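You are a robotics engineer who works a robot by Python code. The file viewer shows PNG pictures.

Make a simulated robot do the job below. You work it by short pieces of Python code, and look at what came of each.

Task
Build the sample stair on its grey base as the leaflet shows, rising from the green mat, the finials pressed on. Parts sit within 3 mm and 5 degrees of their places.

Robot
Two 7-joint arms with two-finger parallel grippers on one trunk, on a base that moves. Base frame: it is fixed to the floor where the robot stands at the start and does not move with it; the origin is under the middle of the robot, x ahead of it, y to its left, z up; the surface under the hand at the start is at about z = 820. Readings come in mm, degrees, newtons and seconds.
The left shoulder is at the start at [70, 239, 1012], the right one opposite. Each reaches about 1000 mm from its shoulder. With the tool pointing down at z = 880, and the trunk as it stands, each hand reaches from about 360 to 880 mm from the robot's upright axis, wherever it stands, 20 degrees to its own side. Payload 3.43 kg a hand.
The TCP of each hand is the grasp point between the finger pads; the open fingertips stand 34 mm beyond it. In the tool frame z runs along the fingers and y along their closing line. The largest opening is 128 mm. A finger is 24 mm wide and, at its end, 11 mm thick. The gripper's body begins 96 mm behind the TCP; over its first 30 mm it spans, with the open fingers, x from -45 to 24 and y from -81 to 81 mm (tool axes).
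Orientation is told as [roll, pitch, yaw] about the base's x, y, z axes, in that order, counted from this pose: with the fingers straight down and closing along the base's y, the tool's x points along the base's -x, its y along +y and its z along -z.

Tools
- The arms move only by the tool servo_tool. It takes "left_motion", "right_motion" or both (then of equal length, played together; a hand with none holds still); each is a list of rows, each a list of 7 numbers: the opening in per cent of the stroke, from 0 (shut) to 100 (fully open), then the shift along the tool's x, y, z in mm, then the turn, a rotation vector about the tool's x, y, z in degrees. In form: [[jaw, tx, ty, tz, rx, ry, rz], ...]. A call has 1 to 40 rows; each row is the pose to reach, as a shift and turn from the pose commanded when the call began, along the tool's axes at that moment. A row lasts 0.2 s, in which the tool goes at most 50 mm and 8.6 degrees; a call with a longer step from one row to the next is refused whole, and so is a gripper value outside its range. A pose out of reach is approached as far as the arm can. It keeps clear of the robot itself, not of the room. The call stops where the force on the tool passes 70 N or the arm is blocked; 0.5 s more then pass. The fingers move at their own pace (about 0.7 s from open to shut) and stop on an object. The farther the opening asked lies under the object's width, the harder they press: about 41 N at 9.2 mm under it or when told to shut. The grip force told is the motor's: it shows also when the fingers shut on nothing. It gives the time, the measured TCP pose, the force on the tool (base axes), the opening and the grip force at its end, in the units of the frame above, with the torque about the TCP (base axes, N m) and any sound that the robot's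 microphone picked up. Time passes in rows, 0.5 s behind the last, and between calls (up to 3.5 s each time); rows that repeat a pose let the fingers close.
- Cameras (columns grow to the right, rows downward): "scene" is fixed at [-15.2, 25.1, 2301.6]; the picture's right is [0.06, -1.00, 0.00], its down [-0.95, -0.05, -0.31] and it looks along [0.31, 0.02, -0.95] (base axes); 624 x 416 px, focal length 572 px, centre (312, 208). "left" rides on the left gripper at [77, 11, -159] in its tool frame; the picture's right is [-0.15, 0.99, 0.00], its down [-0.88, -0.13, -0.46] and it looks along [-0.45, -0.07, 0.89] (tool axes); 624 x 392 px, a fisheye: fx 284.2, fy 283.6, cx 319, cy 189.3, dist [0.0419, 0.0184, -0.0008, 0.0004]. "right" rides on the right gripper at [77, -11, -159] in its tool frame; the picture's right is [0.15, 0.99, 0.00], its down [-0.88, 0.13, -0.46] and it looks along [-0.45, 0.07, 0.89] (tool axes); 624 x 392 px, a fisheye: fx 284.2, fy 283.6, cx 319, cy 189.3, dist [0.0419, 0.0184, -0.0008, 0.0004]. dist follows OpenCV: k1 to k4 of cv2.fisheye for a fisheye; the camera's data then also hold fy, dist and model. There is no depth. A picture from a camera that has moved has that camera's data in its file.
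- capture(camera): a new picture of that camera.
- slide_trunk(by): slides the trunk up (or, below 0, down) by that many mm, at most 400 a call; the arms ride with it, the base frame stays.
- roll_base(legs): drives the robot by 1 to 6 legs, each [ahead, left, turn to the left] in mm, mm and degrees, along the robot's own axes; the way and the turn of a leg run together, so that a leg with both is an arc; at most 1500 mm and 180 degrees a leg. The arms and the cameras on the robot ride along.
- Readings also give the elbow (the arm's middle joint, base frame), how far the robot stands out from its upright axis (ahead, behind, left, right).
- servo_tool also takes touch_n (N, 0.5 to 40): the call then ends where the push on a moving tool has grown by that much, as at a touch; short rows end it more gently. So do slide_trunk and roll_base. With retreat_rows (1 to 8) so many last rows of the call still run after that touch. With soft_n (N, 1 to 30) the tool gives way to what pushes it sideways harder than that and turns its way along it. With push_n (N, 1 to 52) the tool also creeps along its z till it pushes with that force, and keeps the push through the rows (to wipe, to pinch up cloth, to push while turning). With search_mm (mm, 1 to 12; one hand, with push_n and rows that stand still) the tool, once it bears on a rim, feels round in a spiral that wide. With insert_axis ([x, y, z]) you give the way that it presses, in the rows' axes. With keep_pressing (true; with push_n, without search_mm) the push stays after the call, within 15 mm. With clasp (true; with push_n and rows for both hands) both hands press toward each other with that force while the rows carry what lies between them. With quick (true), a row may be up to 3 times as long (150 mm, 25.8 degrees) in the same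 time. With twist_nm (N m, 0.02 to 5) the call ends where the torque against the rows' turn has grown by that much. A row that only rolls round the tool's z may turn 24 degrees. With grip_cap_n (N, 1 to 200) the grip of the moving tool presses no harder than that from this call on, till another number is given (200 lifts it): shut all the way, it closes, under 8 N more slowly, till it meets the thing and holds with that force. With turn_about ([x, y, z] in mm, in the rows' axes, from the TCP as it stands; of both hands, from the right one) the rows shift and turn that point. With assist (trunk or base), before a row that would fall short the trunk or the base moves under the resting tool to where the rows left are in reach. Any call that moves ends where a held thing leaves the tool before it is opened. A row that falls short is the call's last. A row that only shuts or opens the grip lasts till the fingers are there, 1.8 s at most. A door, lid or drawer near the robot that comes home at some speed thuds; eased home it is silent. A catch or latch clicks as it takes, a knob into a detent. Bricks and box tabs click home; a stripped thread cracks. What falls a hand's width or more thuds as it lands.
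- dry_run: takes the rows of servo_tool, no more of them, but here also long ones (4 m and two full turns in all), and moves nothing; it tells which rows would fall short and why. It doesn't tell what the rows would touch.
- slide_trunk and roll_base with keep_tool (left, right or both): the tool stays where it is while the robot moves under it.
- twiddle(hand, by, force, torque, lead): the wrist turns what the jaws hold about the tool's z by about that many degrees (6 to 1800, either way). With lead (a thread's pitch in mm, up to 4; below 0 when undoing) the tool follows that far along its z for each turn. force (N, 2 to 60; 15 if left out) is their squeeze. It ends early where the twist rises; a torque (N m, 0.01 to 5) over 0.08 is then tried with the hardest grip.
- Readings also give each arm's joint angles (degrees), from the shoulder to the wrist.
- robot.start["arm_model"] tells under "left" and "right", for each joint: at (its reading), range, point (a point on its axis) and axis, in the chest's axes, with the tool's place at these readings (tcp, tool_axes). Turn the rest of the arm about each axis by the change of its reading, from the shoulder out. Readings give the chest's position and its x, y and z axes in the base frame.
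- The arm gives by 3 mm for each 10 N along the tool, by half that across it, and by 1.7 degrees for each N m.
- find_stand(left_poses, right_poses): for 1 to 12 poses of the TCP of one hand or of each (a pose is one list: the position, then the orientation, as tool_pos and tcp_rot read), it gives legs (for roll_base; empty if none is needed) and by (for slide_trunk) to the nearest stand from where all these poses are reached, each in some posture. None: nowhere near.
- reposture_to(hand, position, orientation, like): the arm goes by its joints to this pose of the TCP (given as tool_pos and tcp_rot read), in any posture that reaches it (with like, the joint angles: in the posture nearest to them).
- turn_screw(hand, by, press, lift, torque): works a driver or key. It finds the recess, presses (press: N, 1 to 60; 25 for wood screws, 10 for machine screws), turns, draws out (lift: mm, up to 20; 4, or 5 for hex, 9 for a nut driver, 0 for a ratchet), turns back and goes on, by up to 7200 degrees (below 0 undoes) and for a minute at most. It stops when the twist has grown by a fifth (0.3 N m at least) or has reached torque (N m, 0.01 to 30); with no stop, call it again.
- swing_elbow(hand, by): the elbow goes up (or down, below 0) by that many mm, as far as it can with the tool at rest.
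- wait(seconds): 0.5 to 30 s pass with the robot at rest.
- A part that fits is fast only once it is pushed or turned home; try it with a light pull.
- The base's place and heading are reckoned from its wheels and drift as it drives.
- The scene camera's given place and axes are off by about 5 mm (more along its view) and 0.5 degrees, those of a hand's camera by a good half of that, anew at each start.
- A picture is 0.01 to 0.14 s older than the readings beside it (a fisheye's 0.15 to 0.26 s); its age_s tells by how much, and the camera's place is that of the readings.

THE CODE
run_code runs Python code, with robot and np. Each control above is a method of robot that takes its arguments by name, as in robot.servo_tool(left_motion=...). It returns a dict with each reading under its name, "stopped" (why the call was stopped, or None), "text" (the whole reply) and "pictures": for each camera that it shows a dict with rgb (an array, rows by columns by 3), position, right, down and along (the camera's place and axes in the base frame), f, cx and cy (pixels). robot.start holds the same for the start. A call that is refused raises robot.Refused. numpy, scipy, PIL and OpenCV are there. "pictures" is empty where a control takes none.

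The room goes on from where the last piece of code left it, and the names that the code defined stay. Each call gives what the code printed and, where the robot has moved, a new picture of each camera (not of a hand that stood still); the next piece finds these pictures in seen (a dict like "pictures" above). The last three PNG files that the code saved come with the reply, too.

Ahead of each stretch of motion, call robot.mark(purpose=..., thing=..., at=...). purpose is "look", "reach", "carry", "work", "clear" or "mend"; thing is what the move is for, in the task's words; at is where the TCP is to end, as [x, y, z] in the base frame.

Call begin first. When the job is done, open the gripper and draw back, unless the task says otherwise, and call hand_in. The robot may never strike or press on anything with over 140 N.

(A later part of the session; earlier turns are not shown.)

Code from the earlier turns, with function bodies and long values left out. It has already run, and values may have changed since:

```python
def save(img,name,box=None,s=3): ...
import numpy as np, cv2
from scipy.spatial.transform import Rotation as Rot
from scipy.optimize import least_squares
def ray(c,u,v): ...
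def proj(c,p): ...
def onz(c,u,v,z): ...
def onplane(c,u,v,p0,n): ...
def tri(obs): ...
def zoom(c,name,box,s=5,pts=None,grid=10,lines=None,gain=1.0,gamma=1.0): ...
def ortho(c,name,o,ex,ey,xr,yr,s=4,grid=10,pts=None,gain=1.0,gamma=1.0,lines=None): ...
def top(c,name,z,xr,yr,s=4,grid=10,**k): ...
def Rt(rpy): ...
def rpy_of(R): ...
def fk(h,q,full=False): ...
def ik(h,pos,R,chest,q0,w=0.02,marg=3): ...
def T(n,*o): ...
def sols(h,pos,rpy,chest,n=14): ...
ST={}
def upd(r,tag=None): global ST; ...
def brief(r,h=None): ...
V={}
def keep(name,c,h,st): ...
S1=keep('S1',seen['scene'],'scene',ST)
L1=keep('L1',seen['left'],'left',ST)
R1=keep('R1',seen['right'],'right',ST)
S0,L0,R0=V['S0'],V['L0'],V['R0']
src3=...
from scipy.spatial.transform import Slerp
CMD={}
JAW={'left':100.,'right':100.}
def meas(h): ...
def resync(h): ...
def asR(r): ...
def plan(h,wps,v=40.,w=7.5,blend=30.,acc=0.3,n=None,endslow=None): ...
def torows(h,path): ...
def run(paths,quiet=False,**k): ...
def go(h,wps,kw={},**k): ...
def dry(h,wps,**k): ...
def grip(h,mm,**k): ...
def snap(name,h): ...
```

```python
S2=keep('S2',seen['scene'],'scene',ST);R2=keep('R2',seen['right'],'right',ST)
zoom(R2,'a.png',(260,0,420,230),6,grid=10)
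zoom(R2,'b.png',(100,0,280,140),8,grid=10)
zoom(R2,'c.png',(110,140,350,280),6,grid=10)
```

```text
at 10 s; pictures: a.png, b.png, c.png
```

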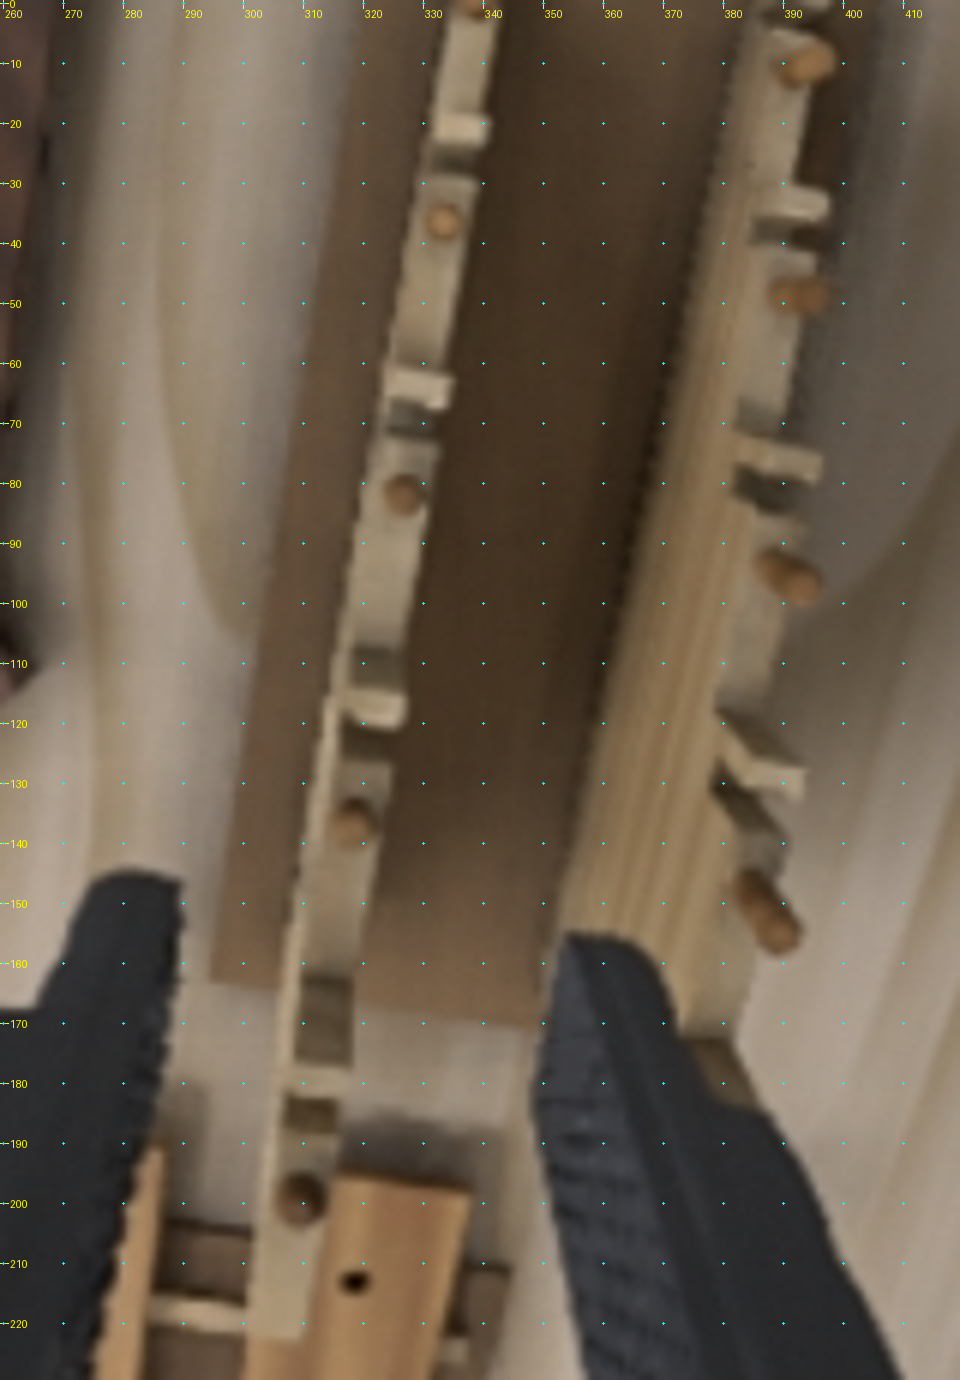

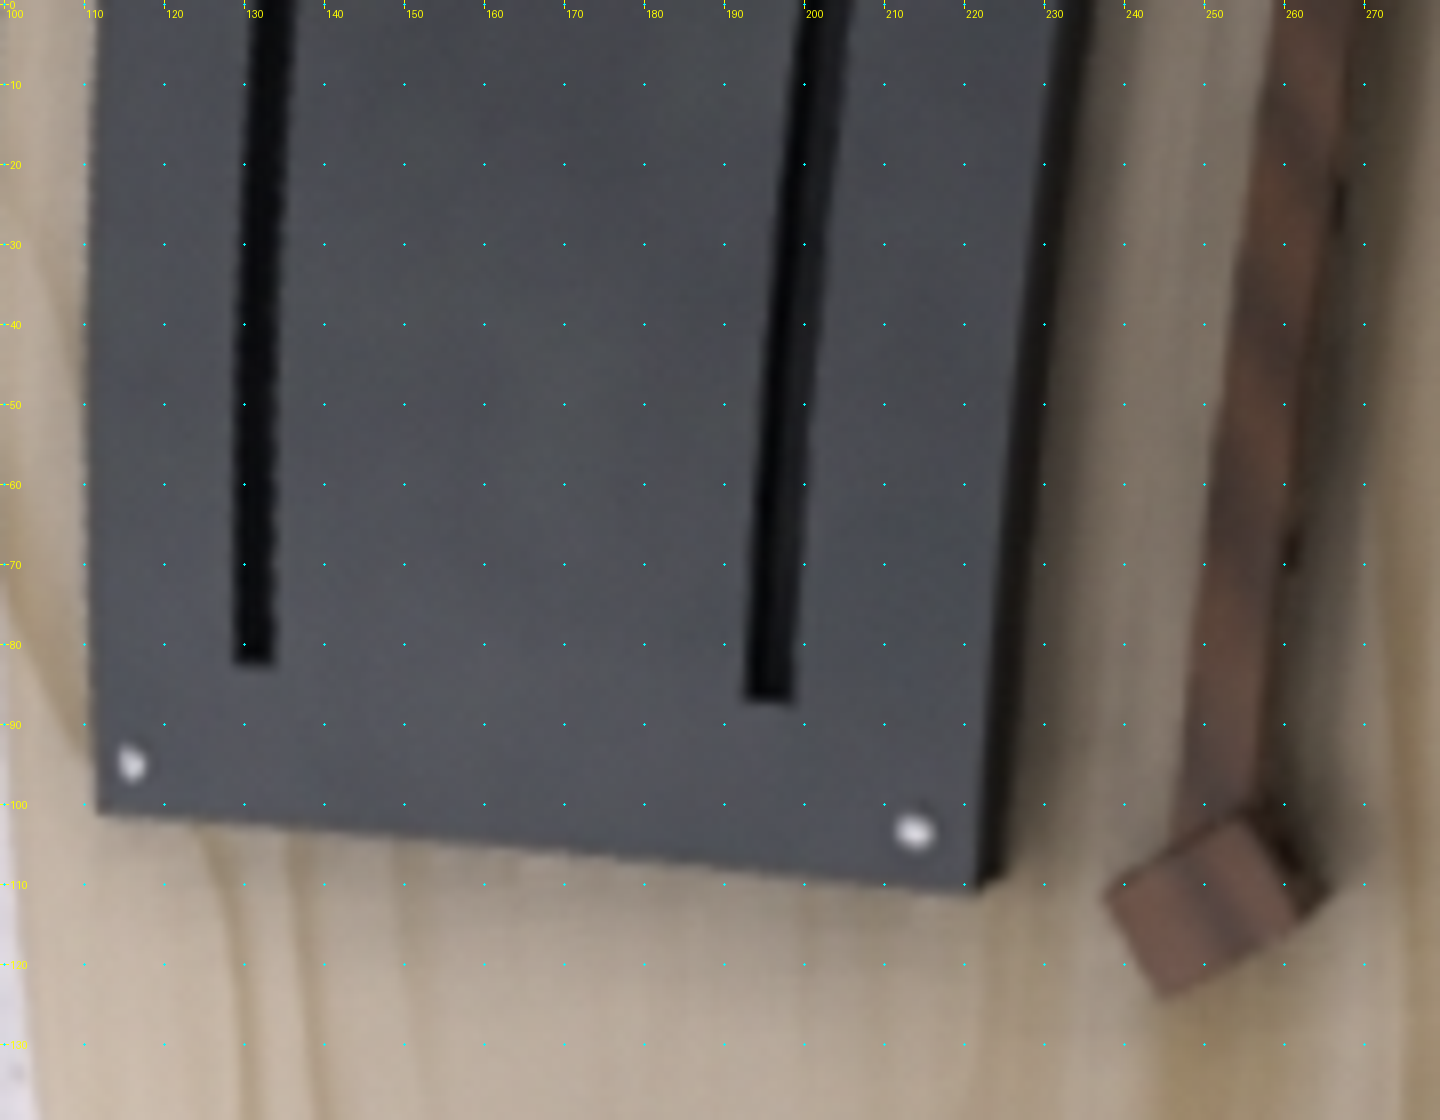

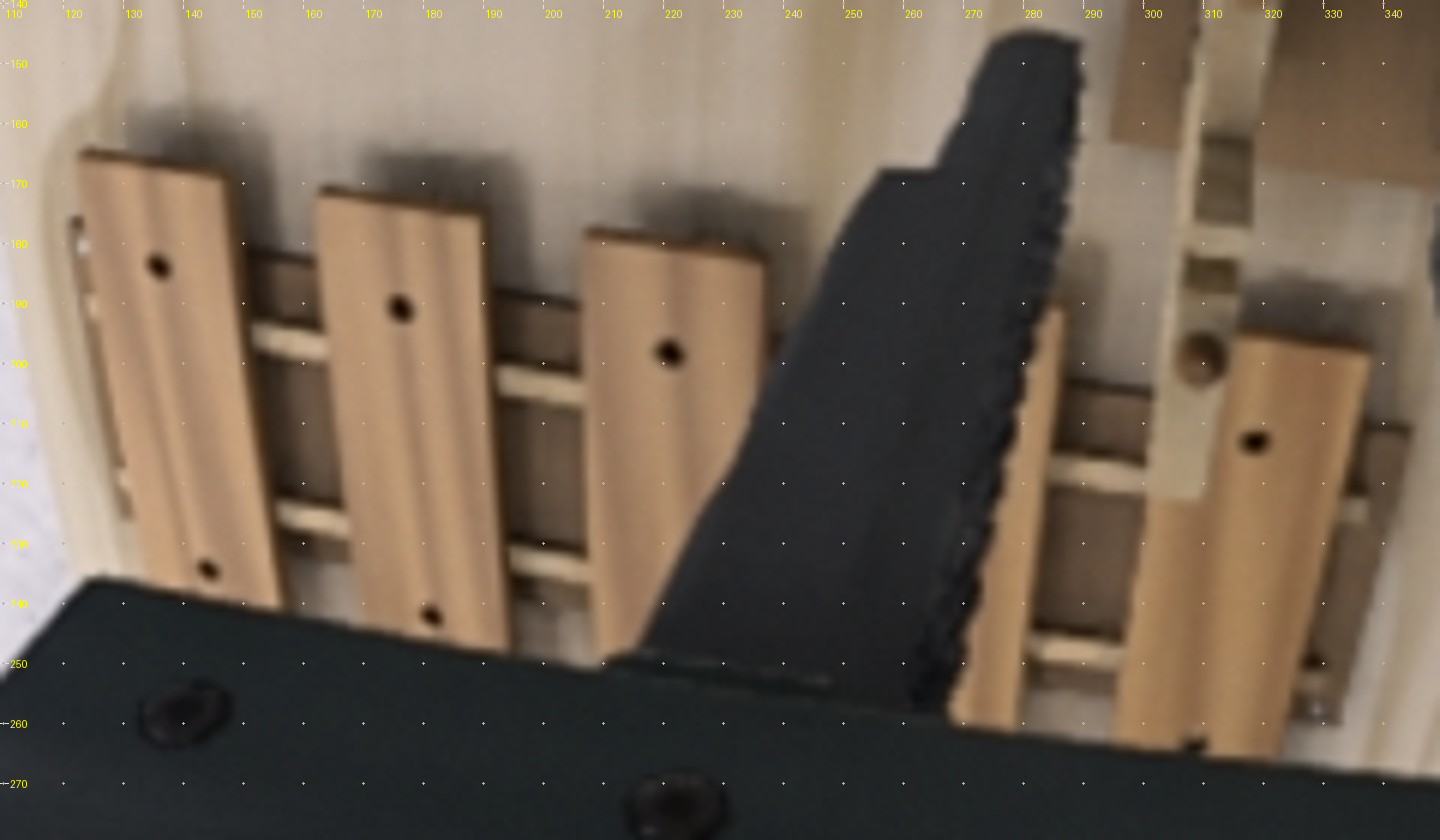

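```python
src4=r'''
def blob(c,u,v,sign,r=4.):
    g=c['rgb'].astype(float).mean(2)*sign
    for it in range(4):
        R_=int(r+3); u0,v0=int(round(u)),int(round(v))
        ys,xs=np.mgrid[max(v0-R_,0):min(v0+R_+1,g.shape[0]),max(u0-R_,0):min(u0+R_+1,g.shape[1])]
        w=g[ys,xs]; d=np.hypot(xs-u,ys-v)
        bg=np.median(w[(d>r)&(d<r+2)]); pk=w[d<=r].max()
        ww=np.clip(w-bg-0.3*(pk-bg),0,None)*(d<=r)
        u,v=(ww*xs).sum()/ww.sum(),(ww*ys).sum()/ww.sum()
    return u,v
OBS={}  # (pt,view)->(u,v,sigma)
def ob(view,pt,u,v,sign=0,r=4.,sig=None):
    if sign:
        u2,v2=blob(V[view],u,v,sign,r)
        if np.hypot(u2-u,v2-v)>1.5: print('moved',view,pt,round(u2-u,1),round(v2-v,1))
        u,v=u2,v2
    OBS[(pt,view)]=(u,v,sig or (0.3 if sign else 0.6))
NOM={'right':(np.array([76.8,-11.2,-159.2]),np.array([[0.1460,0.9893,0.],[-0.8800,0.1298,-0.4570],[-0.4521,0.0667,0.8895]])),
     'left':(np.array([76.8,11.2,-159.2]),np.array([[-0.1460,0.9893,0.],[-0.8800,-0.1298,-0.4570],[-0.4521,-0.0667,0.8895]]))}
for h in NOM: 
    u_,s_,vt_=np.linalg.svd(NOM[h][1]); NOM[h]=(NOM[h][0],u_@vt_)
CAL={'right':np.zeros(8),'left':np.zeros(8),'scene':np.zeros(8),'drift':np.zeros(3)}
DV={}; PTS={}
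STAND0={'L0','R0'}
def rv(a): return Rot.from_rotvec(np.radians(a)).as_matrix()
def toolpose(c):
    """mean of the reading and the pose implied by the picture"""
    t,A=NOM[c['hand']]; B=np.array([c['right'],c['down'],c['along']]); u_,s_,vt_=np.linalg.svd(B); B=u_@vt_
    R=B.T@A; p=c['position']-R@t
    if c.get('own'): return p,R
    Rm=Rot.from_matrix([R,c['tR']]).mean().as_matrix(); return (p+c['tp'])/2,Rm
def cam(name,CAL_=None,dv=None):
    CAL_=CAL_ or CAL; c=V[name]; h=c['hand']; k=CAL_[h]; o=dict(c)
    if h=='scene':
        B=rv(k[3:6])@np.array([c['right'],c['down'],c['along']]); pos=c['position']+k[:3]
    else:
        if 'tpose' not in c: c['tpose']=toolpose(c)
        p,R=c['tpose']
        dv=DV.get(name,np.zeros(6)) if dv is None else dv
        p=p+dv[:3]; R=rv(dv[3:])@R
        if name in STAND0:
            d=CAL_['drift']; Q=rv([0,0,d[2]]); p=Q@p+[d[0],d[1],0]; R=Q@R
        t,A=NOM[h]; pos=p+R@(t+k[:3]); B=rv(k[3:6])@A@R.T
        o['TP'],o['TR']=p,R
    o['position']=pos; o['right'],o['down'],o['along']=B
    o['cx']=c['cx']+k[6]; o['cy']=c['cy']+k[7]
    return o
EXTRA=[]  # functions (PTS)->residuals
def BA(verbose=True):
    from collections import Counter
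    cnt=Counter(p for p,v in OBS); names=[p for p in cnt if cnt[p]>=2 and not p.startswith('@')]
    views=sorted({v for p,v in OBS}); hv=[v for v in views if V[v]['hand']!='scene']
    for p in names:
        if p not in PTS: PTS[p]=tri([(cam(v),o[0],o[1]) for (q,v),o in OBS.items() if q==p])[0]
    x0=np.r_[CAL['right'],CAL['left'],CAL['scene'],CAL['drift'],np.concatenate([DV.get(v,np.zeros(6)) for v in hv]),np.concatenate([PTS[p] for p in names])]
    byv={v:[(names.index(p),o) for (p,w),o in OBS.items() if w==v and p in names] for v in views}
    byv={v:(np.array([a for a,o in L],int),np.array([o for a,o in L]).reshape(-1,3)) for v,L in byv.items()}
    def unpack(x):
        C={'right':x[:8],'left':x[8:16],'scene':x[16:24],'drift':x[24:27]}
        D=dict(zip(hv,x[27:27+6*len(hv)].reshape(-1,6))); Pp=x[27+6*len(hv):].reshape(-1,3); return C,D,Pp
    def f(x,det=False):
        C,D,Pp=unpack(x); res=[]; dd={}
        for v in views:
            ii,o=byv[v]
            if len(ii)==0: continue
            e=proj(cam(v,C,D.get(v)),Pp[ii])-o[:,:2]; res.append((e/o[:,2:]).ravel()); dd[v]=(ii,e)
        if det: return dd
        for h in ['right','left']: res.append(np.r_[C[h][:3]/2.5,C[h][3:6]/0.35,(C[h][6:]+0.25)/0.3])
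        res.append(np.r_[C['scene'][:3]/[5,5,10],C['scene'][3:6]/0.5,(C['scene'][6:]+0.25)/0.3]); res.append(C['drift']/[2,2,0.2])
        for v in hv: res.append(np.r_[D[v][:3]/0.5,D[v][3:]/0.08])
        Pd=dict(zip(names,Pp))
        for g in EXTRA: res.append(np.atleast_1d(g(Pd,C)))
        return np.concatenate(res)
    s=least_squares(f,x0,loss='soft_l1',f_scale=2.,x_scale='jac',max_nfev=25)
    C,D,Pp=unpack(s.x); CAL.update(C); DV.update(D); PTS.update(zip(names,Pp))
    sd=np.sqrt(np.diag(np.linalg.pinv(s.jac.T@s.jac))); Cs,Ds,Ps=unpack(sd)
    if verbose:
        print('cost',s.cost,'n',len(s.fun)-len(x0))
        for k in C: print(k,C[k],'+-',Cs[k])
        for v,(ii,e) in f(s.x,True).items():
            print(v,'rms %.2f'%np.sqrt((e**2).mean()),D.get(v,''),[(names[i],ee.round(1)) for i,ee in zip(ii,e) if np.hypot(*ee)>1.0])
        if verbose>1:
            for p,a,b in zip(names,Pp,Ps): print(p,a,b)
'''
open('util4.py','w').write(src4); exec(src4)
for n,u,v in [('bFL',272.7,215.5),('bNL',265.8,283.6),('bNR',391.3,293.2),('bFR',393.5,224)]: ob('S2',n,u,v,1,2.5)
for n,u,v in [('t5L',456,161.2),('t5R',499.7,164.3),('t4L',456.2,191.1),('t4R',500.5,194.1),('t3L',456.3,222),('t3R',501.5,225.3),('t2L',456.4,254),('t2R',502.2,257.3),('t1L',456.6,287.3),('t1R',503.2,290.9)]: ob('S0',n,u,v,-1,2.5)
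for n,u,v in [('bFL',160,178),('bNL',130.6,84.6),('bNR',27.9,122.7),('bFR',58.3,195.2)]: ob('L0',n,u,v,1,2.5)
for n,u,v in [('t4L',41.6,234),('t4R',21.3,235.2),('t3L',26.8,207.3),('t3R',7.3,210.6),('t2L',12.5,178.5)]: ob('L0',n,u,v,-1,2.)
for n,u,v in [('t5L',102.5,60.8),('t5R',57.8,60.8),('t4L',103.2,12),('t4R',56.7,15.6)]: ob('R0',n,u,v,-1,3)
for n,u,v in [('t5L',107.5,120.3),('t5R',64.6,116.5),('t4L',104.7,74.6),('t4R',60.2,73.8)]: ob('R1',n,u,v,-1,3)
for n,u,v in [('bFR',188.4,15),('bFL',390.6,42.2)]: ob('R1',n,u,v,1,3.5)
for n,u,v in [('bNR',116,95),('bFR',213.8,103.4)]: ob('R2',n,u,v,1,3.5)
for n,u,v in [('t1L',135.9,183.7),('t1R',144.1,234.4),('t2L',176.2,190.7),('t2R',181.3,242),('t3L',221,198.2),('t5L',318.5,213)]: ob('R2',n,u,v,-1,3)
ob('R0','sr',306,46,1,3);ob('R1','sr',298,115.3,1,2.5)
# peg tips
for n,a in {'np1':[('R0',282,55.5),('R1',275.5,130)],'np2':[('R0',240,50.8),('R1',235.6,131.8),('R2',333.4,36.4)],'np3':[('R0',191.3,48),('R1',191,135),('R2',326.5,82)],'np4':[('R0',137.3,46.8),('R1',142,139.8),('R2',318.3,137.2)],'np5':[('R0',80.3,48.3),('R1',90.8,145.7),('R2',309.5,200)],
  'fp1':[('R0',274,104.5),('R1',268.8,175.5),('R2',395,9.5)],'fp2':[('R0',230.5,104.5),('R1',230.3,181.3),('R2',394.8,49)],'fp3':[('R0',182,106.5),('R2',393.3,97.3)],'fp4':[('R0',128.8,109.2),('R1',140,195.3),('R2',390,155.3)],'fp5':[('R0',73.2,114.5),('R1',91.3,204)]}.items():
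    for v,u_,v_ in a: ob(v,n,u_,v_,sig=0.7)
BA(2)
zoom(cam('L1'),'a.png',(0,90,370,300),4,pts=list(PTS.values()))
zoom(cam('R1'),'b.png',(0,0,624,150),3,pts=list(PTS.values()))
```

```text
cost 4.8145424047070655 n 65
right [ 0.97 -0.74  1.75 -0.09 -0.02  0.03 -0.26 -0.25] +- [1.04 1.24 2.33 0.14 0.17 0.19 0.3  0.3 ]
left [ 1.1  -0.52 -1.6  -0.06  0.36 -0.16 -0.22 -0.23] +- [2.16 2.24 2.31 0.23 0.2  0.22 0.3  0.3 ]
scene [ 1.28  0.68  1.74 -0.36  0.09 -0.09 -0.25 -0.24] +- [4.41 4.47 6.1  0.19 0.17 0.22 0.3  0.3 ]
drift [0.1  0.35 0.08] +- [1.02 1.23 0.11]
L0 rms 0.07 [-0.04 -0.02  0.06 -0.01  0.   -0.01] []
R0 rms 0.12 [ 0.05  0.04 -0.15  0.01  0.01  0.01] []
R1 rms 0.12 [-0.03 -0.08  0.2  -0.03 -0.01  0.01] []
R2 rms 0.09 [ 0.01  0.06 -0.11  0.   -0.02 -0.01] []
S0 rms 0.06  []
S2 rms 0.06  []
bFL [438.94 158.17 838.96] [1.12 1.17 3.18]
bNL [253.66 161.89 839.35] [1.56 1.62 3.29]
bNR [ 246.1  -161.38  841.49] [1.41 1.35 3.64]
bFR [ 431.75 -165.16  841.51] [0.89 1.   3.67]
t5L [ 621.48 -335.34  843.77] [1.64 2.29 4.66]
t5R [ 618.63 -455.01  843.58] [2.05 3.   4.75]
t4L [ 533.85 -334.06  843.11] [1.37 2.1  4.32]
t4R [ 530.95 -453.3   843.57] [1.76 2.87 4.59]
t3L [ 446.41 -331.85  843.26] [1.29 1.93 4.13]
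t3R [ 443.57 -451.77  843.4 ] [1.75 2.8  4.69]
t2L [ 358.46 -330.02  843.4 ] [1.41 1.91 4.04]
t2R [ 356.21 -449.5   843.1 ] [1.77 2.65 4.28]
t1L [ 270.96 -328.23  843.01] [1.69 2.   4.07]
t1R [ 267.94 -447.84  843.02] [1.97 2.68 4.26]
sr [579.69  31.14 840.19] [1.18 1.03 5.34]
np1 [598.4    1.51 881.96] [1.57 1.36 6.99]
np2 [596.8  -50.21 920.36] [1.14 0.98 4.36]
np3 [ 595.81 -102.2   958.13] [1.12 1.14 4.09]
np4 [ 594.62 -153.78  997.38] [1.16 1.5  3.89]
np5 [ 593.52 -204.18 1036.6 ] [1.22 1.98 3.7 ]
fp1 [667.79  -0.14 899.47] [1.7  1.19 4.68]
fp2 [666.97 -52.35 937.78] [1.67 1.14 4.39]
fp3 [ 666.18 -104.26  976.45] [1.75 1.41 4.78]
fp4 [ 664.93 -155.91 1014.72] [1.75 1.7  3.99]
fp5 [ 663.13 -205.38 1055.21] [2.11 3.29 4.24]
at 10 s; pictures: a.png, b.png
```

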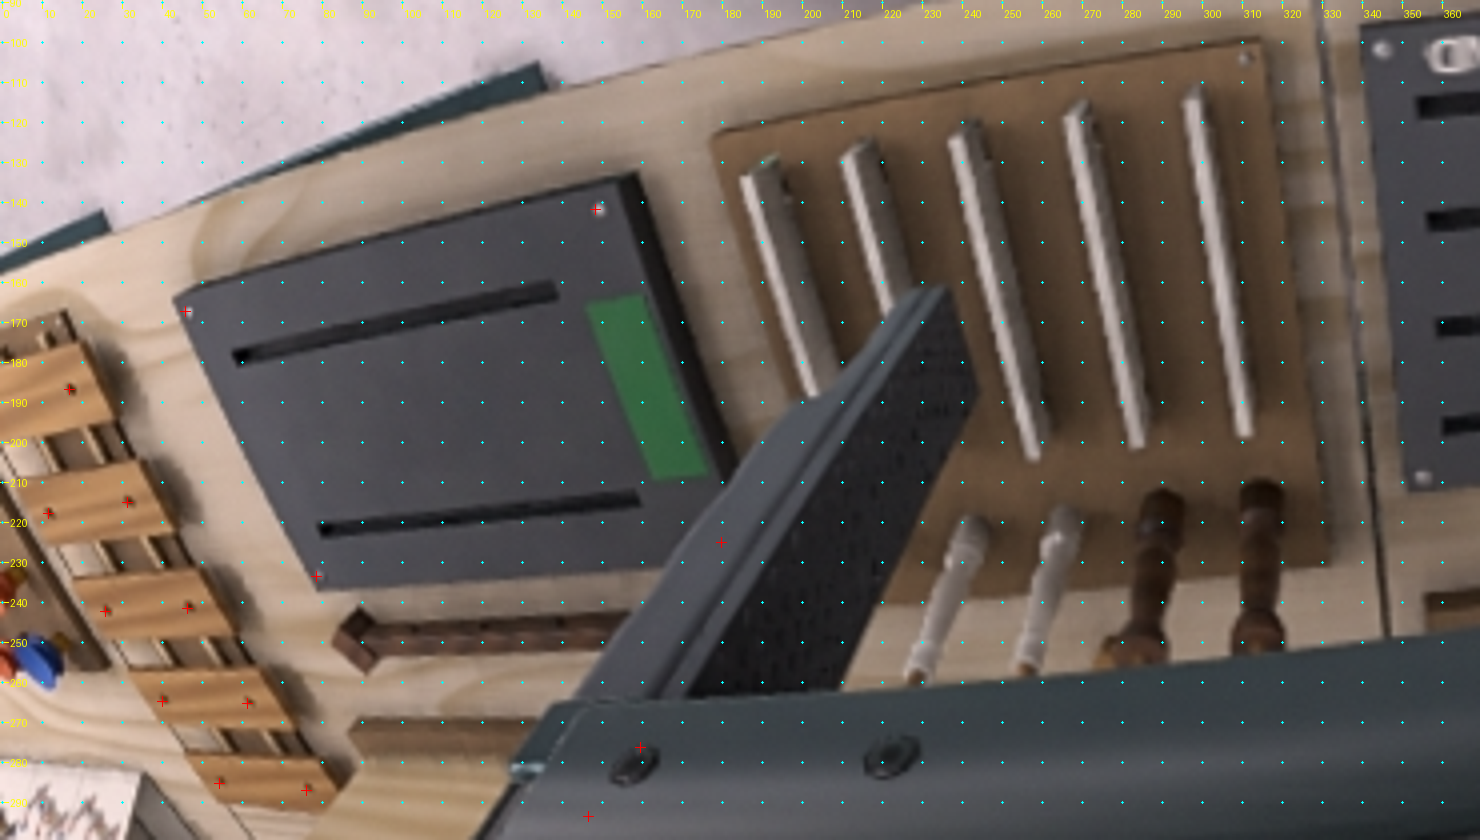

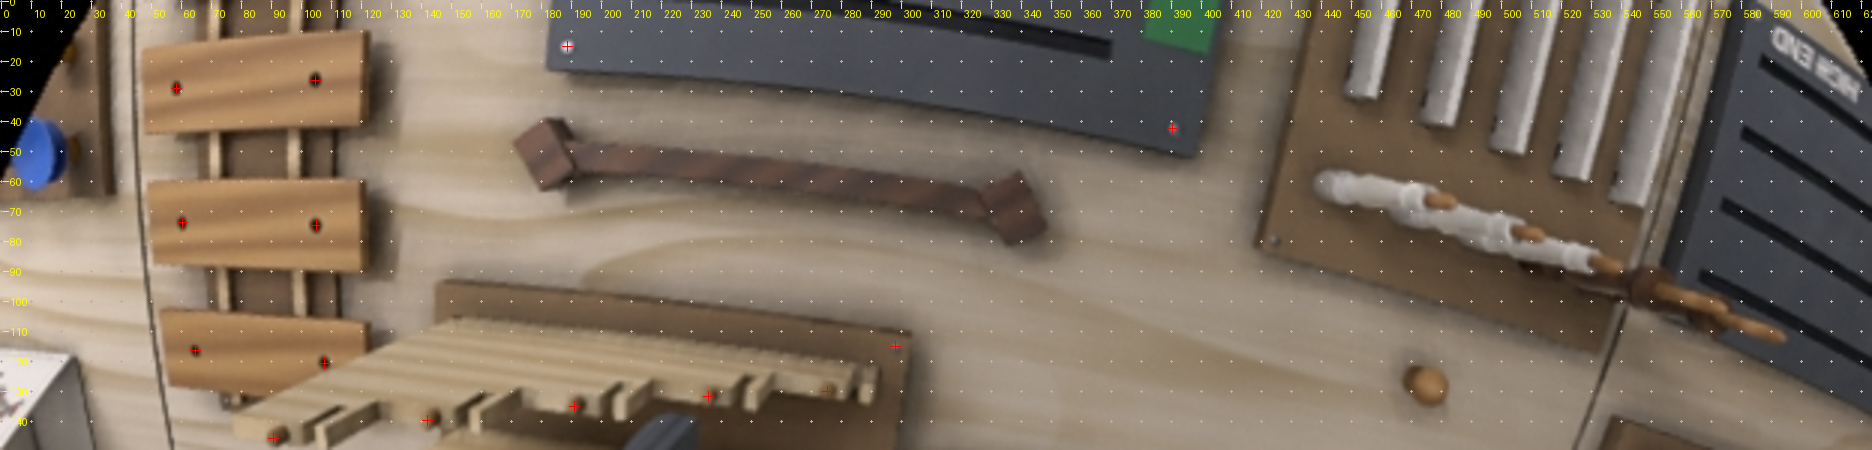

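```python
def auto(view,names,r=None,tol=1.2,sig=0.2,minc=25):
    c=cam(view); out=[]
    for n in names:
        u,v=proj(c,PTS[n]); H,W=c['rgb'].shape[:2]
        if not(4<u<W-5 and 4<v<H-5): continue
        sign=-1 if n[0]=='t' else 1
        dist=np.linalg.norm(PTS[n]-c['position']); rr=r or max(2.,4.2*c['f']/dist+0.7)
        try: u2,v2=blob(c,u,v,sign,rr)
        except Exception: continue
        g=c['rgb'].astype(float).mean(2)*sign; ys,xs=np.mgrid[0:H,0:W]; d=np.hypot(xs-u2,ys-v2)
        if not np.isfinite(u2): continue
        con=g[d<=1.2].max()-np.percentile(g[(d>rr)&(d<rr+2)],85)
        if np.hypot(u2-u,v2-v)<tol and con>minc:
            OBS[(n,view)]=(u2,v2,sig); out.append((n,round(u2-u,1),round(v2-v,1)))
    print(view,out)
BL=[n for n in PTS if n[0] in 'bt']
for k,o in list(OBS.items()):
    if o[2]==0.3: OBS[k]=(o[0],o[1],0.2)
auto('L1',BL); auto('R1',BL)
ob('R1','rr2',424.3,80,1,2.5);ob('S2','rr2',248,197.7,sig=0.6)
ob('L1','rr1',310.8,104,1,2.5);ob('L0','rr1',298.5,36.6,1,2.5);ob('S2','rr1',148,281,sig=0.5)
ob('L1','nb1',345,101.5,1,3.5);ob('L0','nb1',335.7,32.8,1,3.5)
EXTRA[:]=[lambda P,C: np.diff([P[n][2] for n in ['bFL','bNL','bNR','bFR']])/0.3,
 lambda P,C: np.diff([P['t%d%s'%(i,s)][2] for i in range(1,6) for s in 'LR'])/0.3]
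BA(2)
def fingerlines(c,w):
    L=[]
    for s in (-1,1):
        L.append([c['TP']+c['TR']@np.array(p) for p in [(12,s*w/2,-40),(12,s*w/2,34),(-12,s*w/2,34),(-12,s*w/2,-40)]])
        L.append([c['TP']+c['TR']@np.array(p) for p in [(12,s*w/2,34),(12,s*(w/2+11),34)]])
    return L
c=cam('R1');zoom(c,'a.png',(190,125,460,230),6,lines=fingerlines(c,128),gamma=.6)
c=cam('R2');zoom(c,'b.png',(250,130,400,230),10,lines=fingerlines(c,44),gamma=.6)
c=cam('L1');zoom(c,'c.png',(190,125,460,230),6,lines=fingerlines(c,128),gamma=.6)
```

```text
L1 [('bNL', np.float64(0.9), np.float64(0.1)), ('bNR', np.float64(0.8), np.float64(0.0)), ('t5L', np.float64(0.7), np.float64(-0.9)), ('t5R', np.float64(0.5), np.float64(-0.8)), ('t4L', np.float64(0.8), np.float64(-0.4)), ('t4R', np.float64(0.5), np.float64(-0.6)), ('t3L', np.float64(0.8), np.float64(-0.2)), ('t3R', np.float64(0.6), np.float64(-0.4)), ('t2L', np.float64(0.6), np.float64(-0.5)), ('t2R', np.float64(0.4), np.float64(-0.2)), ('t1L', np.float64(0.6), np.float64(0.1))]
R1 [('bFL', np.float64(0.0), np.float64(-0.0)), ('bFR', np.float64(-0.0), np.float64(0.1)), ('t5L', np.float64(0.0), np.float64(-0.1)), ('t5R', np.float64(0.0), np.float64(-0.1)), ('t4L', np.float64(-0.0), np.float64(0.0)), ('t4R', np.float64(0.0), np.float64(-0.0)), ('t3L', np.float64(-0.1), np.float64(0.0)), ('t3R', np.float64(0.1), np.float64(-0.1))]
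cost 15.87322206276915 n 108
right [ 0.75 -0.72  3.38 -0.08 -0.01 -0.12 -0.22 -0.25] +- [0.87 0.98 2.44 0.11 0.14 0.18 0.29 0.29]
left [ 2.93 -1.5  -3.22  0.15  0.16 -0.36 -0.3  -0.23] +- [2.22 2.22 2.43 0.13 0.13 0.18 0.3  0.3 ]
scene [ 2.42  2.29  1.05 -0.33  0.04 -0.29 -0.25 -0.25] +- [4.1  4.18 5.03 0.17 0.16 0.18 0.3  0.3 ]
drift [0.69 0.47 0.04] +- [0.79 0.83 0.07]
L0 rms 0.06 [ 0.05 -0.01 -0.06  0.05  0.01 -0.02] []
L1 rms 0.09 [-0.15 -0.05  0.18 -0.04 -0.02 -0.  ] []
R0 rms 0.12 [-0.01  0.04 -0.2   0.01  0.01  0.02] []
R1 rms 0.11 [ 0.06 -0.09  0.35 -0.02 -0.02  0.  ] []
R2 rms 0.09 [ 0.02  0.09 -0.26  0.01 -0.01 -0.03] []
S0 rms 0.07  []
S2 rms 0.38  [('rr2', array([1. , 0.8]))]
bFL [439.62 158.45 838.82] [0.97 1.01 3.14]
bNL [254.18 163.03 838.89] [1.29 1.18 3.14]
bNR [ 245.99 -160.72  839.03] [1.18 1.17 3.16]
bFR [ 431.68 -165.04  839.12] [0.78 0.86 3.17]
t5L [ 621.27 -336.47  840.47] [1.39 1.56 3.4 ]
t5R [ 617.97 -456.16  840.45] [1.73 2.05 3.42]
t4L [ 533.49 -334.38  840.53] [1.22 1.51 3.36]
t4R [ 530.17 -454.12  840.51] [1.57 2.   3.39]
t3L [ 445.97 -332.11  840.58] [1.15 1.47 3.33]
t3R [ 442.64 -451.99  840.53] [1.51 1.99 3.35]
t2L [ 357.75 -330.03  840.55] [1.23 1.53 3.3 ]
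t2R [ 355.26 -449.54  840.56] [1.55 2.02 3.32]
t1L [ 270.49 -327.78  840.61] [1.39 1.64 3.3 ]
t1R [ 266.94 -447.53  840.56] [1.68 2.1  3.3 ]
sr [580.4   31.22 837.12] [0.93 0.85 4.36]
np1 [599.08   1.4  879.06] [1.42 1.29 6.74]
np2 [597.26 -50.39 917.89] [1.01 0.95 4.11]
np3 [ 596.11 -102.48  955.76] [1.01 1.11 3.86]
np4 [ 594.76 -154.17  995.08] [1.04 1.42 3.67]
np5 [ 593.49 -204.69 1034.33] [1.11 1.87 3.51]
fp1 [668.55  -0.4  897.  ] [1.5  1.09 4.41]
fp2 [667.55 -52.72 935.45] [1.47 1.08 4.14]
fp3 [ 666.56 -104.71  974.29] [1.55 1.36 4.53]
fp4 [ 665.18 -156.49 1012.48] [1.55 1.61 3.74]
fp5 [ 663.28 -206.16 1052.91] [1.94 3.19 4.03]
rr2 [486.1  227.24 834.34] [1.23 2.55 6.79]
rr1 [246.67 469.13 835.74] [2.04 2.21 4.17]
nb1 [250.36 524.7  840.36] [2.19 2.44 4.78]
at 10 s; pictures: a.png, b.png, c.png
```

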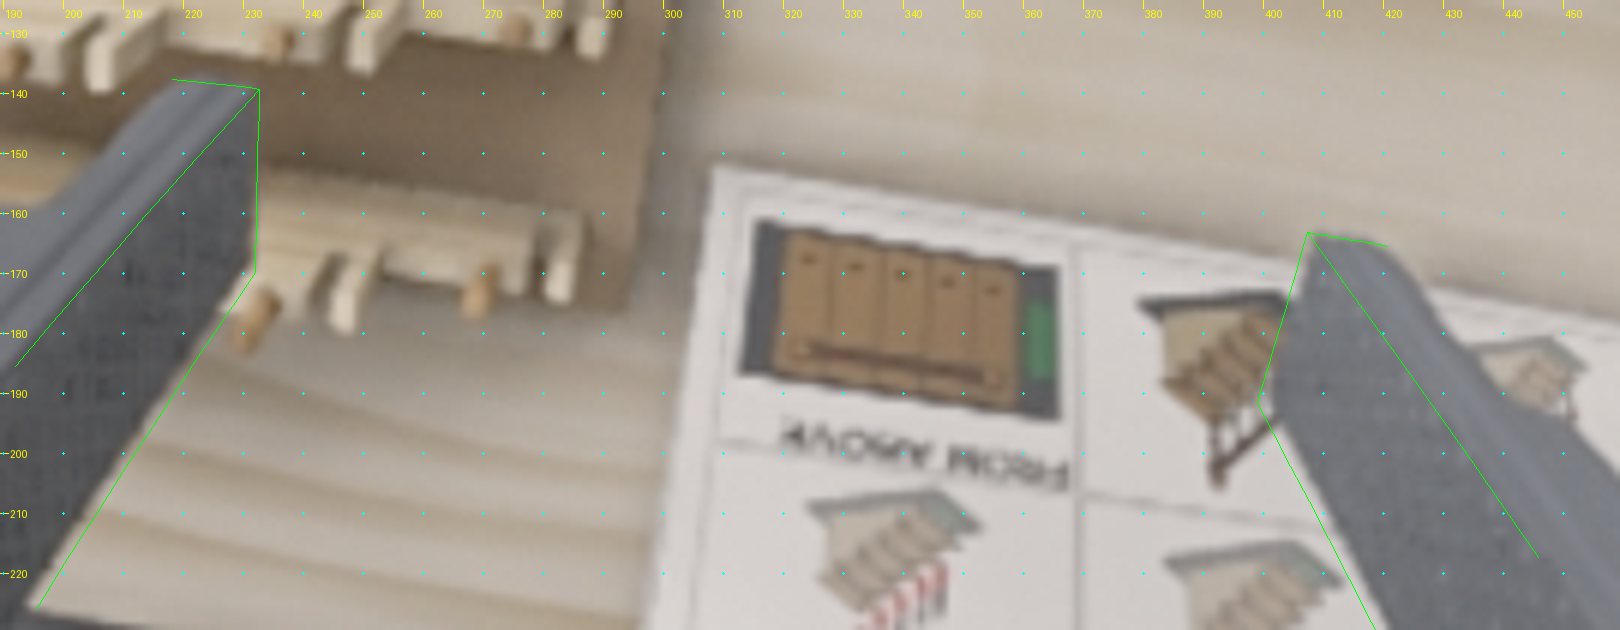

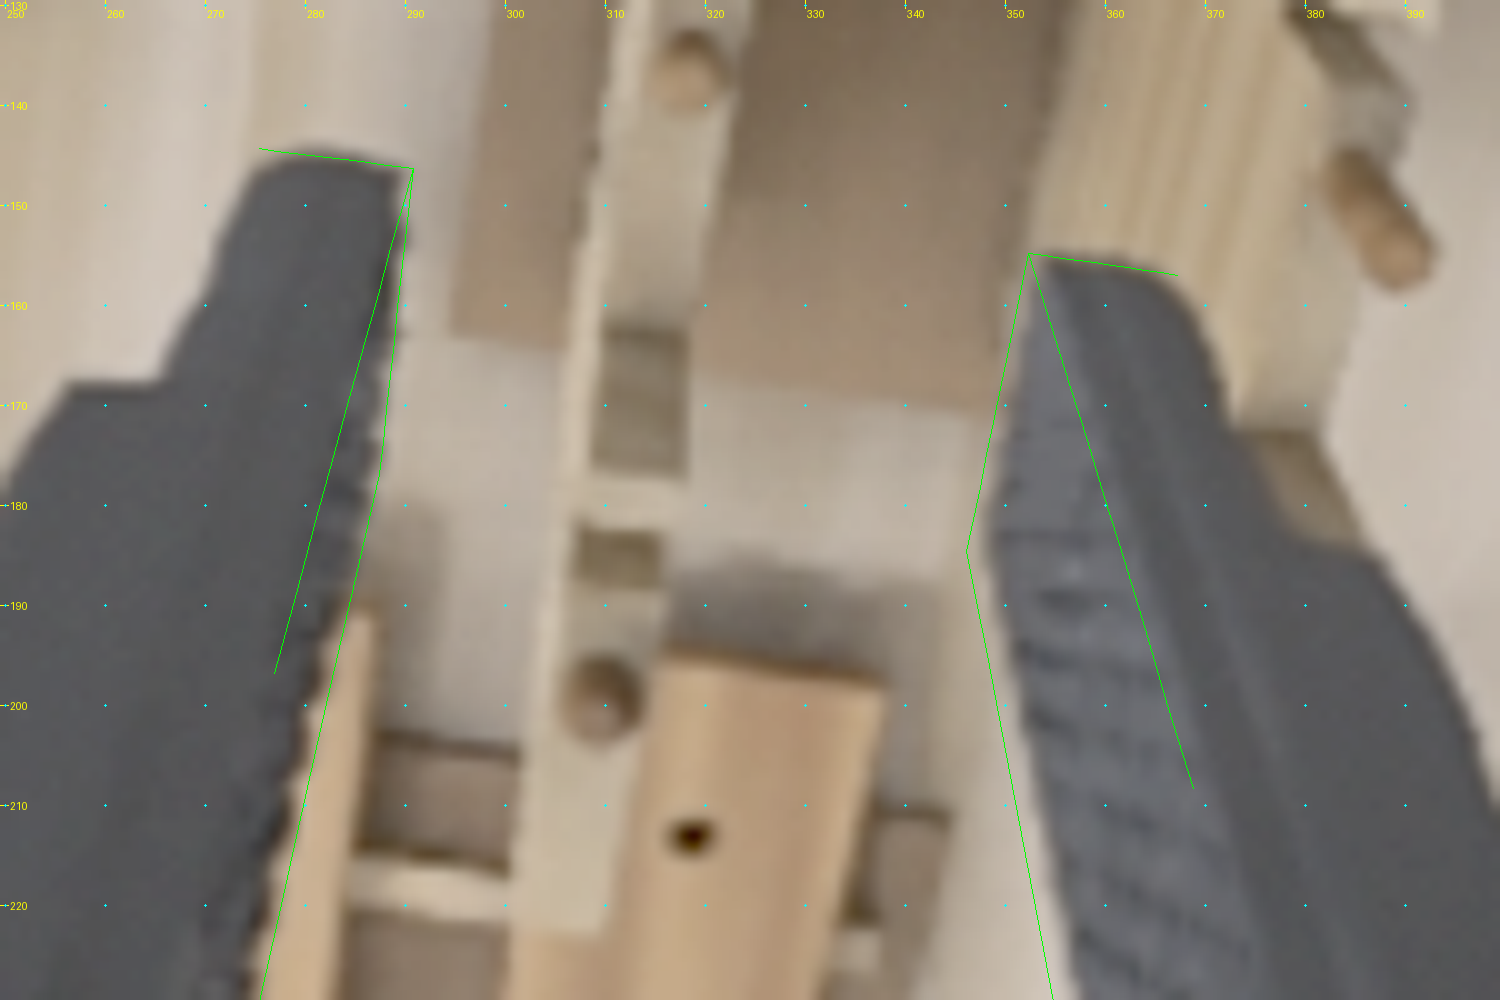

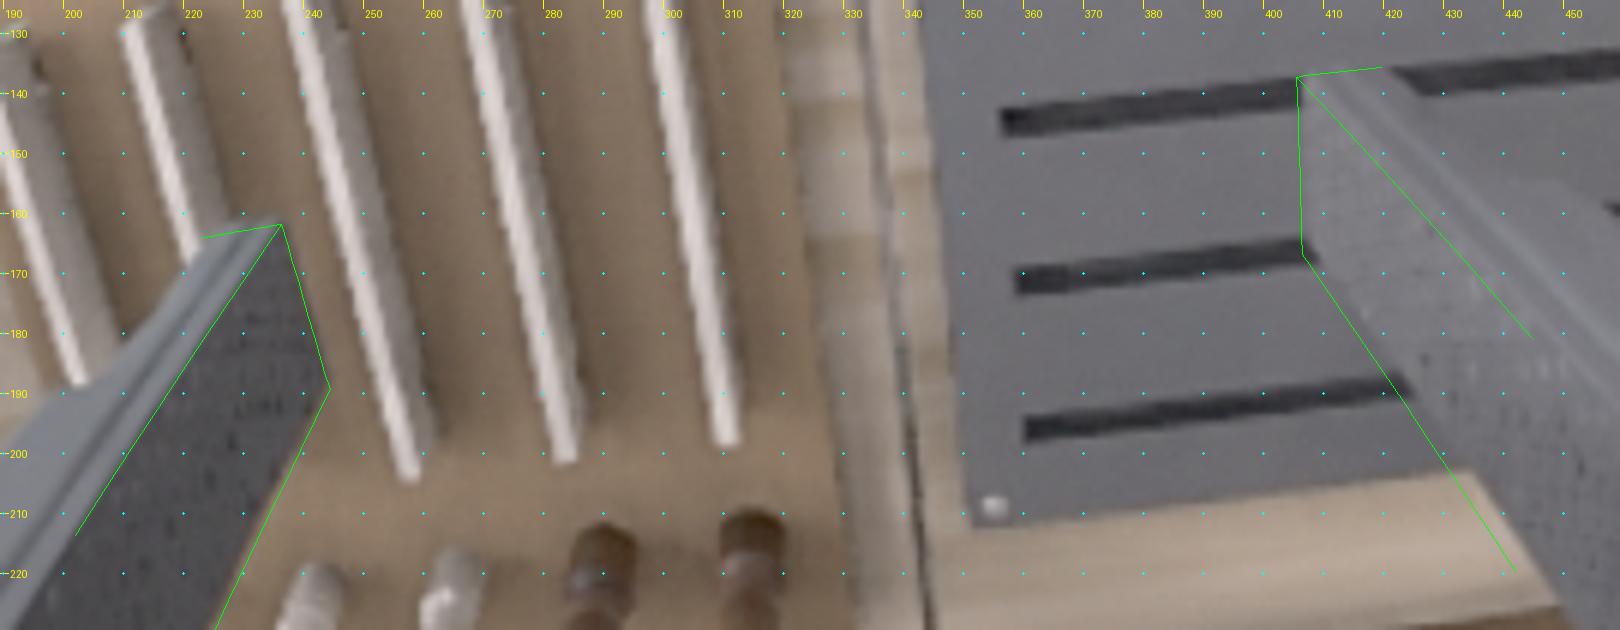

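```python
def setframe():
    global OB,EX,EY,YAW
    b={n:PTS[n] for n in ['bFL','bNL','bNR','bFR']}; OB=np.mean(list(b.values()),0)
    e=(b['bFL']-b['bFR']+b['bNL']-b['bNR']); f_=(b['bFL']-b['bNL']+b['bFR']-b['bNR'])
    a=(np.arctan2(-e[0],e[1])*3+np.arctan2(f_[1],f_[0]))/4; YAW=np.degrees(a)
    EX=np.array([np.cos(a),np.sin(a),0]);EY=np.array([-np.sin(a),np.cos(a),0]); print('frame',OB,YAW)
def B(a,b,z): return np.array([OB[0],OB[1],z])+a*EX+b*EY
def inB(p): q=np.array(p)-OB; return np.array([q@EX,q@EY,p[2]])
EZ=np.array([0,0,1.])
setframe()
from scipy.ndimage import map_coordinates, gaussian_filter1d
def prof(c,p0,p1,width=None,n=None,ch=None):
    """intensity along p0->p1, averaged across vector width (+-)"""
    p0=np.array(p0);p1=np.array(p1);L=np.linalg.norm(p1-p0); n=n or int(L*10)+1
    Pp=np.linspace(p0,p1,n)[:,None,:]+(np.linspace(-1,1,15)[None,:,None]*width if width is not None else 0)
    uv=proj(c,Pp); g=c['rgb'].astype(float); g=g.mean(2) if ch is None else g@np.array(ch)
    return np.linspace(0,L,n),map_coordinates(g,[uv[...,1],uv[...,0]],order=3,mode='nearest').mean(1)
def edges(c,p0,p1,width,s0=0,k=4,ch=None,thr=0.25):
    s,g=prof(c,p0,p1,width,ch=ch); d=gaussian_filter1d(g,3,order=1)*10; a=abs(d)
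    ii=[i for i in range(1,len(a)-1) if a[i]>a[i-1] and a[i]>=a[i+1] and a[i]>thr*a.max()]
    ii=sorted(sorted(ii,key=lambda i:-a[i])[:k]); return [(round(float(s[i]+s0),1),int(round(d[i]))) for i in ii]
zt=838
for v in ['S2','L0','L1','R1','R2']:
    c=cam(v); print(v)
    for a0 in (-60,60):
        for b0 in (-120,-50,20,90):
            uv=proj(c,B(a0,b0,zt))
            if 3<uv[1]<389: print('  across',a0,b0,edges(c,B(a0-12,b0,zt),B(a0+12,b0,zt),EY*15,a0-12,3))
        for b0 in (-145,117):
            uv=proj(c,B(a0,b0,zt))
            if 3<uv[1]<389: print('  end',a0,b0,edges(c,B(a0,b0-12,zt),B(a0,b0+12,zt),EX*2.5,b0-12,2))
for n in PTS: 
    if n[:2] in('np','fp') or n[0]=='t': print(n,inB(PTS[n]))
```

```text
frame [342.87  -1.07 838.96] -1.4141420785299506
S2
  across -60 -120 [(-64.0, -19), (-56.7, -7), (-53.1, 22)]
  across -60 -50 [(-64.0, -18), (-56.8, -6), (-53.1, 21)]
  across -60 20 [(-63.9, -17), (-57.0, -6), (-53.3, 19)]
  across -60 90 [(-63.9, -17), (-56.9, -6), (-53.2, 19)]
  end -60 -145 [(-138.2, -21)]
  end -60 117 [(121.7, 19), (125.0, -6)]
  across 60 -120 [(56.2, -17), (66.9, 17)]
  across 60 -50 [(56.2, -18), (66.9, 16)]
  across 60 20 [(56.2, -15), (63.1, -6), (67.0, 17)]
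  across 60 90 [(56.2, -16), (63.1, -6), (67.0, 19)]
  end 60 -145 [(-139.0, -32), (-135.8, 10)]
  end 60 117 [(122.2, 19), (125.6, -5)]
L0
  across -60 -120 [(-64.1, -17), (-53.3, 17)]
  across -60 -50 [(-64.4, -10), (-53.2, 11)]
  across -60 20 [(-64.4, -13), (-53.2, 13)]
  across -60 90 [(-64.5, -14), (-53.2, 14)]
  end -60 -145 [(-140.8, -13)]
  end -60 117 [(120.2, 10)]
  across 60 -120 [(56.4, -13), (66.5, 13)]
  across 60 -50 [(55.8, -10), (63.1, -7), (66.7, 15)]
  across 60 20 [(55.7, -10), (67.0, 14)]
  across 60 90 [(55.8, -11), (66.9, 12)]
  end 60 -145 [(-140.6, -14)]
  end 60 117 [(120.2, 12)]
L1
  across -60 -120 [(-63.2, -17), (-52.8, 15)]
  across -60 -50 [(-64.0, -14), (-56.4, -6), (-52.9, 19)]
  across -60 20 [(-63.8, -13), (-56.7, -3), (-52.9, 13)]
  across -60 90 [(-63.7, -12), (-56.5, -5), (-52.9, 15)]
  end -60 -145 [(-141.1, -15)]
  end -60 117 [(120.8, 10)]
  across 60 -120 [(56.9, -13), (67.4, 14)]
  across 60 -50 [(56.8, -10), (67.3, 14)]
  across 60 20 [(56.6, -9), (67.4, 14)]
  across 60 90 [(56.3, -12), (67.5, 10)]
  end 60 -145 [(-140.2, -12)]
  end 60 117 [(120.8, 10)]
R1
  across 60 20 [(55.2, -20), (57.9, 9), (65.9, 16)]
  across 60 90 [(55.1, -21), (58.0, 6), (65.9, 16)]
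  end 60 117 [(122.3, 13)]
R2
  across -60 -120 [(-65.5, -22), (-55.1, 19)]
  across -60 -50 [(-65.4, -20), (-55.0, 18)]
  end -60 -145 [(-139.0, -22)]
  across 60 -120 [(54.9, -23), (59.5, 6), (65.4, 19)]
  across 60 -50 [(54.9, -22), (59.6, 8), (65.5, 16)]
  end 60 -145 [(-139.1, -30)]
t5L [ 286.6  -328.42  840.47]
t5R [ 286.25 -448.16  840.45]
t4L [ 198.79 -328.5   840.53]
t4R [ 198.43 -448.29  840.51]
t3L [ 111.24 -328.39  840.58]
t3R [ 110.87 -448.32  840.53]
t2L [  23.   -328.49  840.55]
t2R [  23.46 -448.02  840.56]
t1L [ -64.29 -328.4   840.61]
t1R [ -64.89 -448.2   840.56]
np1 [256.07   8.8  879.06]
np2 [255.53 -43.03 917.89]
np3 [255.67 -95.13 955.76]
np4 [ 255.59 -146.83  995.08]
np5 [ 255.57 -197.37 1034.33]
fp1 [325.56   8.71 897.  ]
fp2 [325.86 -43.62 935.45]
fp3 [326.15 -95.62 974.29]
fp4 [ 326.05 -147.42 1012.48]
fp5 [ 325.38 -197.12 1052.91]
at 10 s; pictures: none, as the robot has not moved
```

```python
c=cam('R2'); print(c['TP'],rpy_of(c['TR']),V['R2']['tp'],CMD['right'][0])
def sync(h,name): c=cam(name); CMD[h]=(c['TP'].copy(),c['TR'].copy())
sync('right','R2')
g1=B(255.6,-151,976); print(g1)
r=go('right',[(g1+[0,0,60],[0,0,YAW-90],36),(g1,)],v=35)
R3=snap('R3','right')
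c=cam('R3'); print(c['TP'],rpy_of(c['TR']))
zoom(c,'a.png',(240,0,440,260),5,pts=list(PTS.values()),lines=fingerlines(c,36))
```

```text
[ 595.13 -151.58 1112.18] [ -0.06   0.27 -90.08] [ 595.2 -151.7 1113.1] [ 596. -150. 1112.]
[ 594.66 -158.33  976.  ]
right t 12.1 pos [593.2, -158.1, 975.7] rot [0.3, 0.0, -91.3] F [0.1, 0.2, 0.3] M [-0.02, -0.03, 0.02] w 36.0 g 0.1 
   q [99.2, 25.8, -105.7, 78.7, -79.7, 80.1, -37.8] elb [352.9, -396.7, 1265.6] stopped None
   TEXT ["right joints allow a turn about the tool's z of: [220.0, -130.0]"]
[ 594.01 -158.42  976.01] [  0.22   0.04 -91.35]
at 12 s; pictures: scene, right, a.png
```

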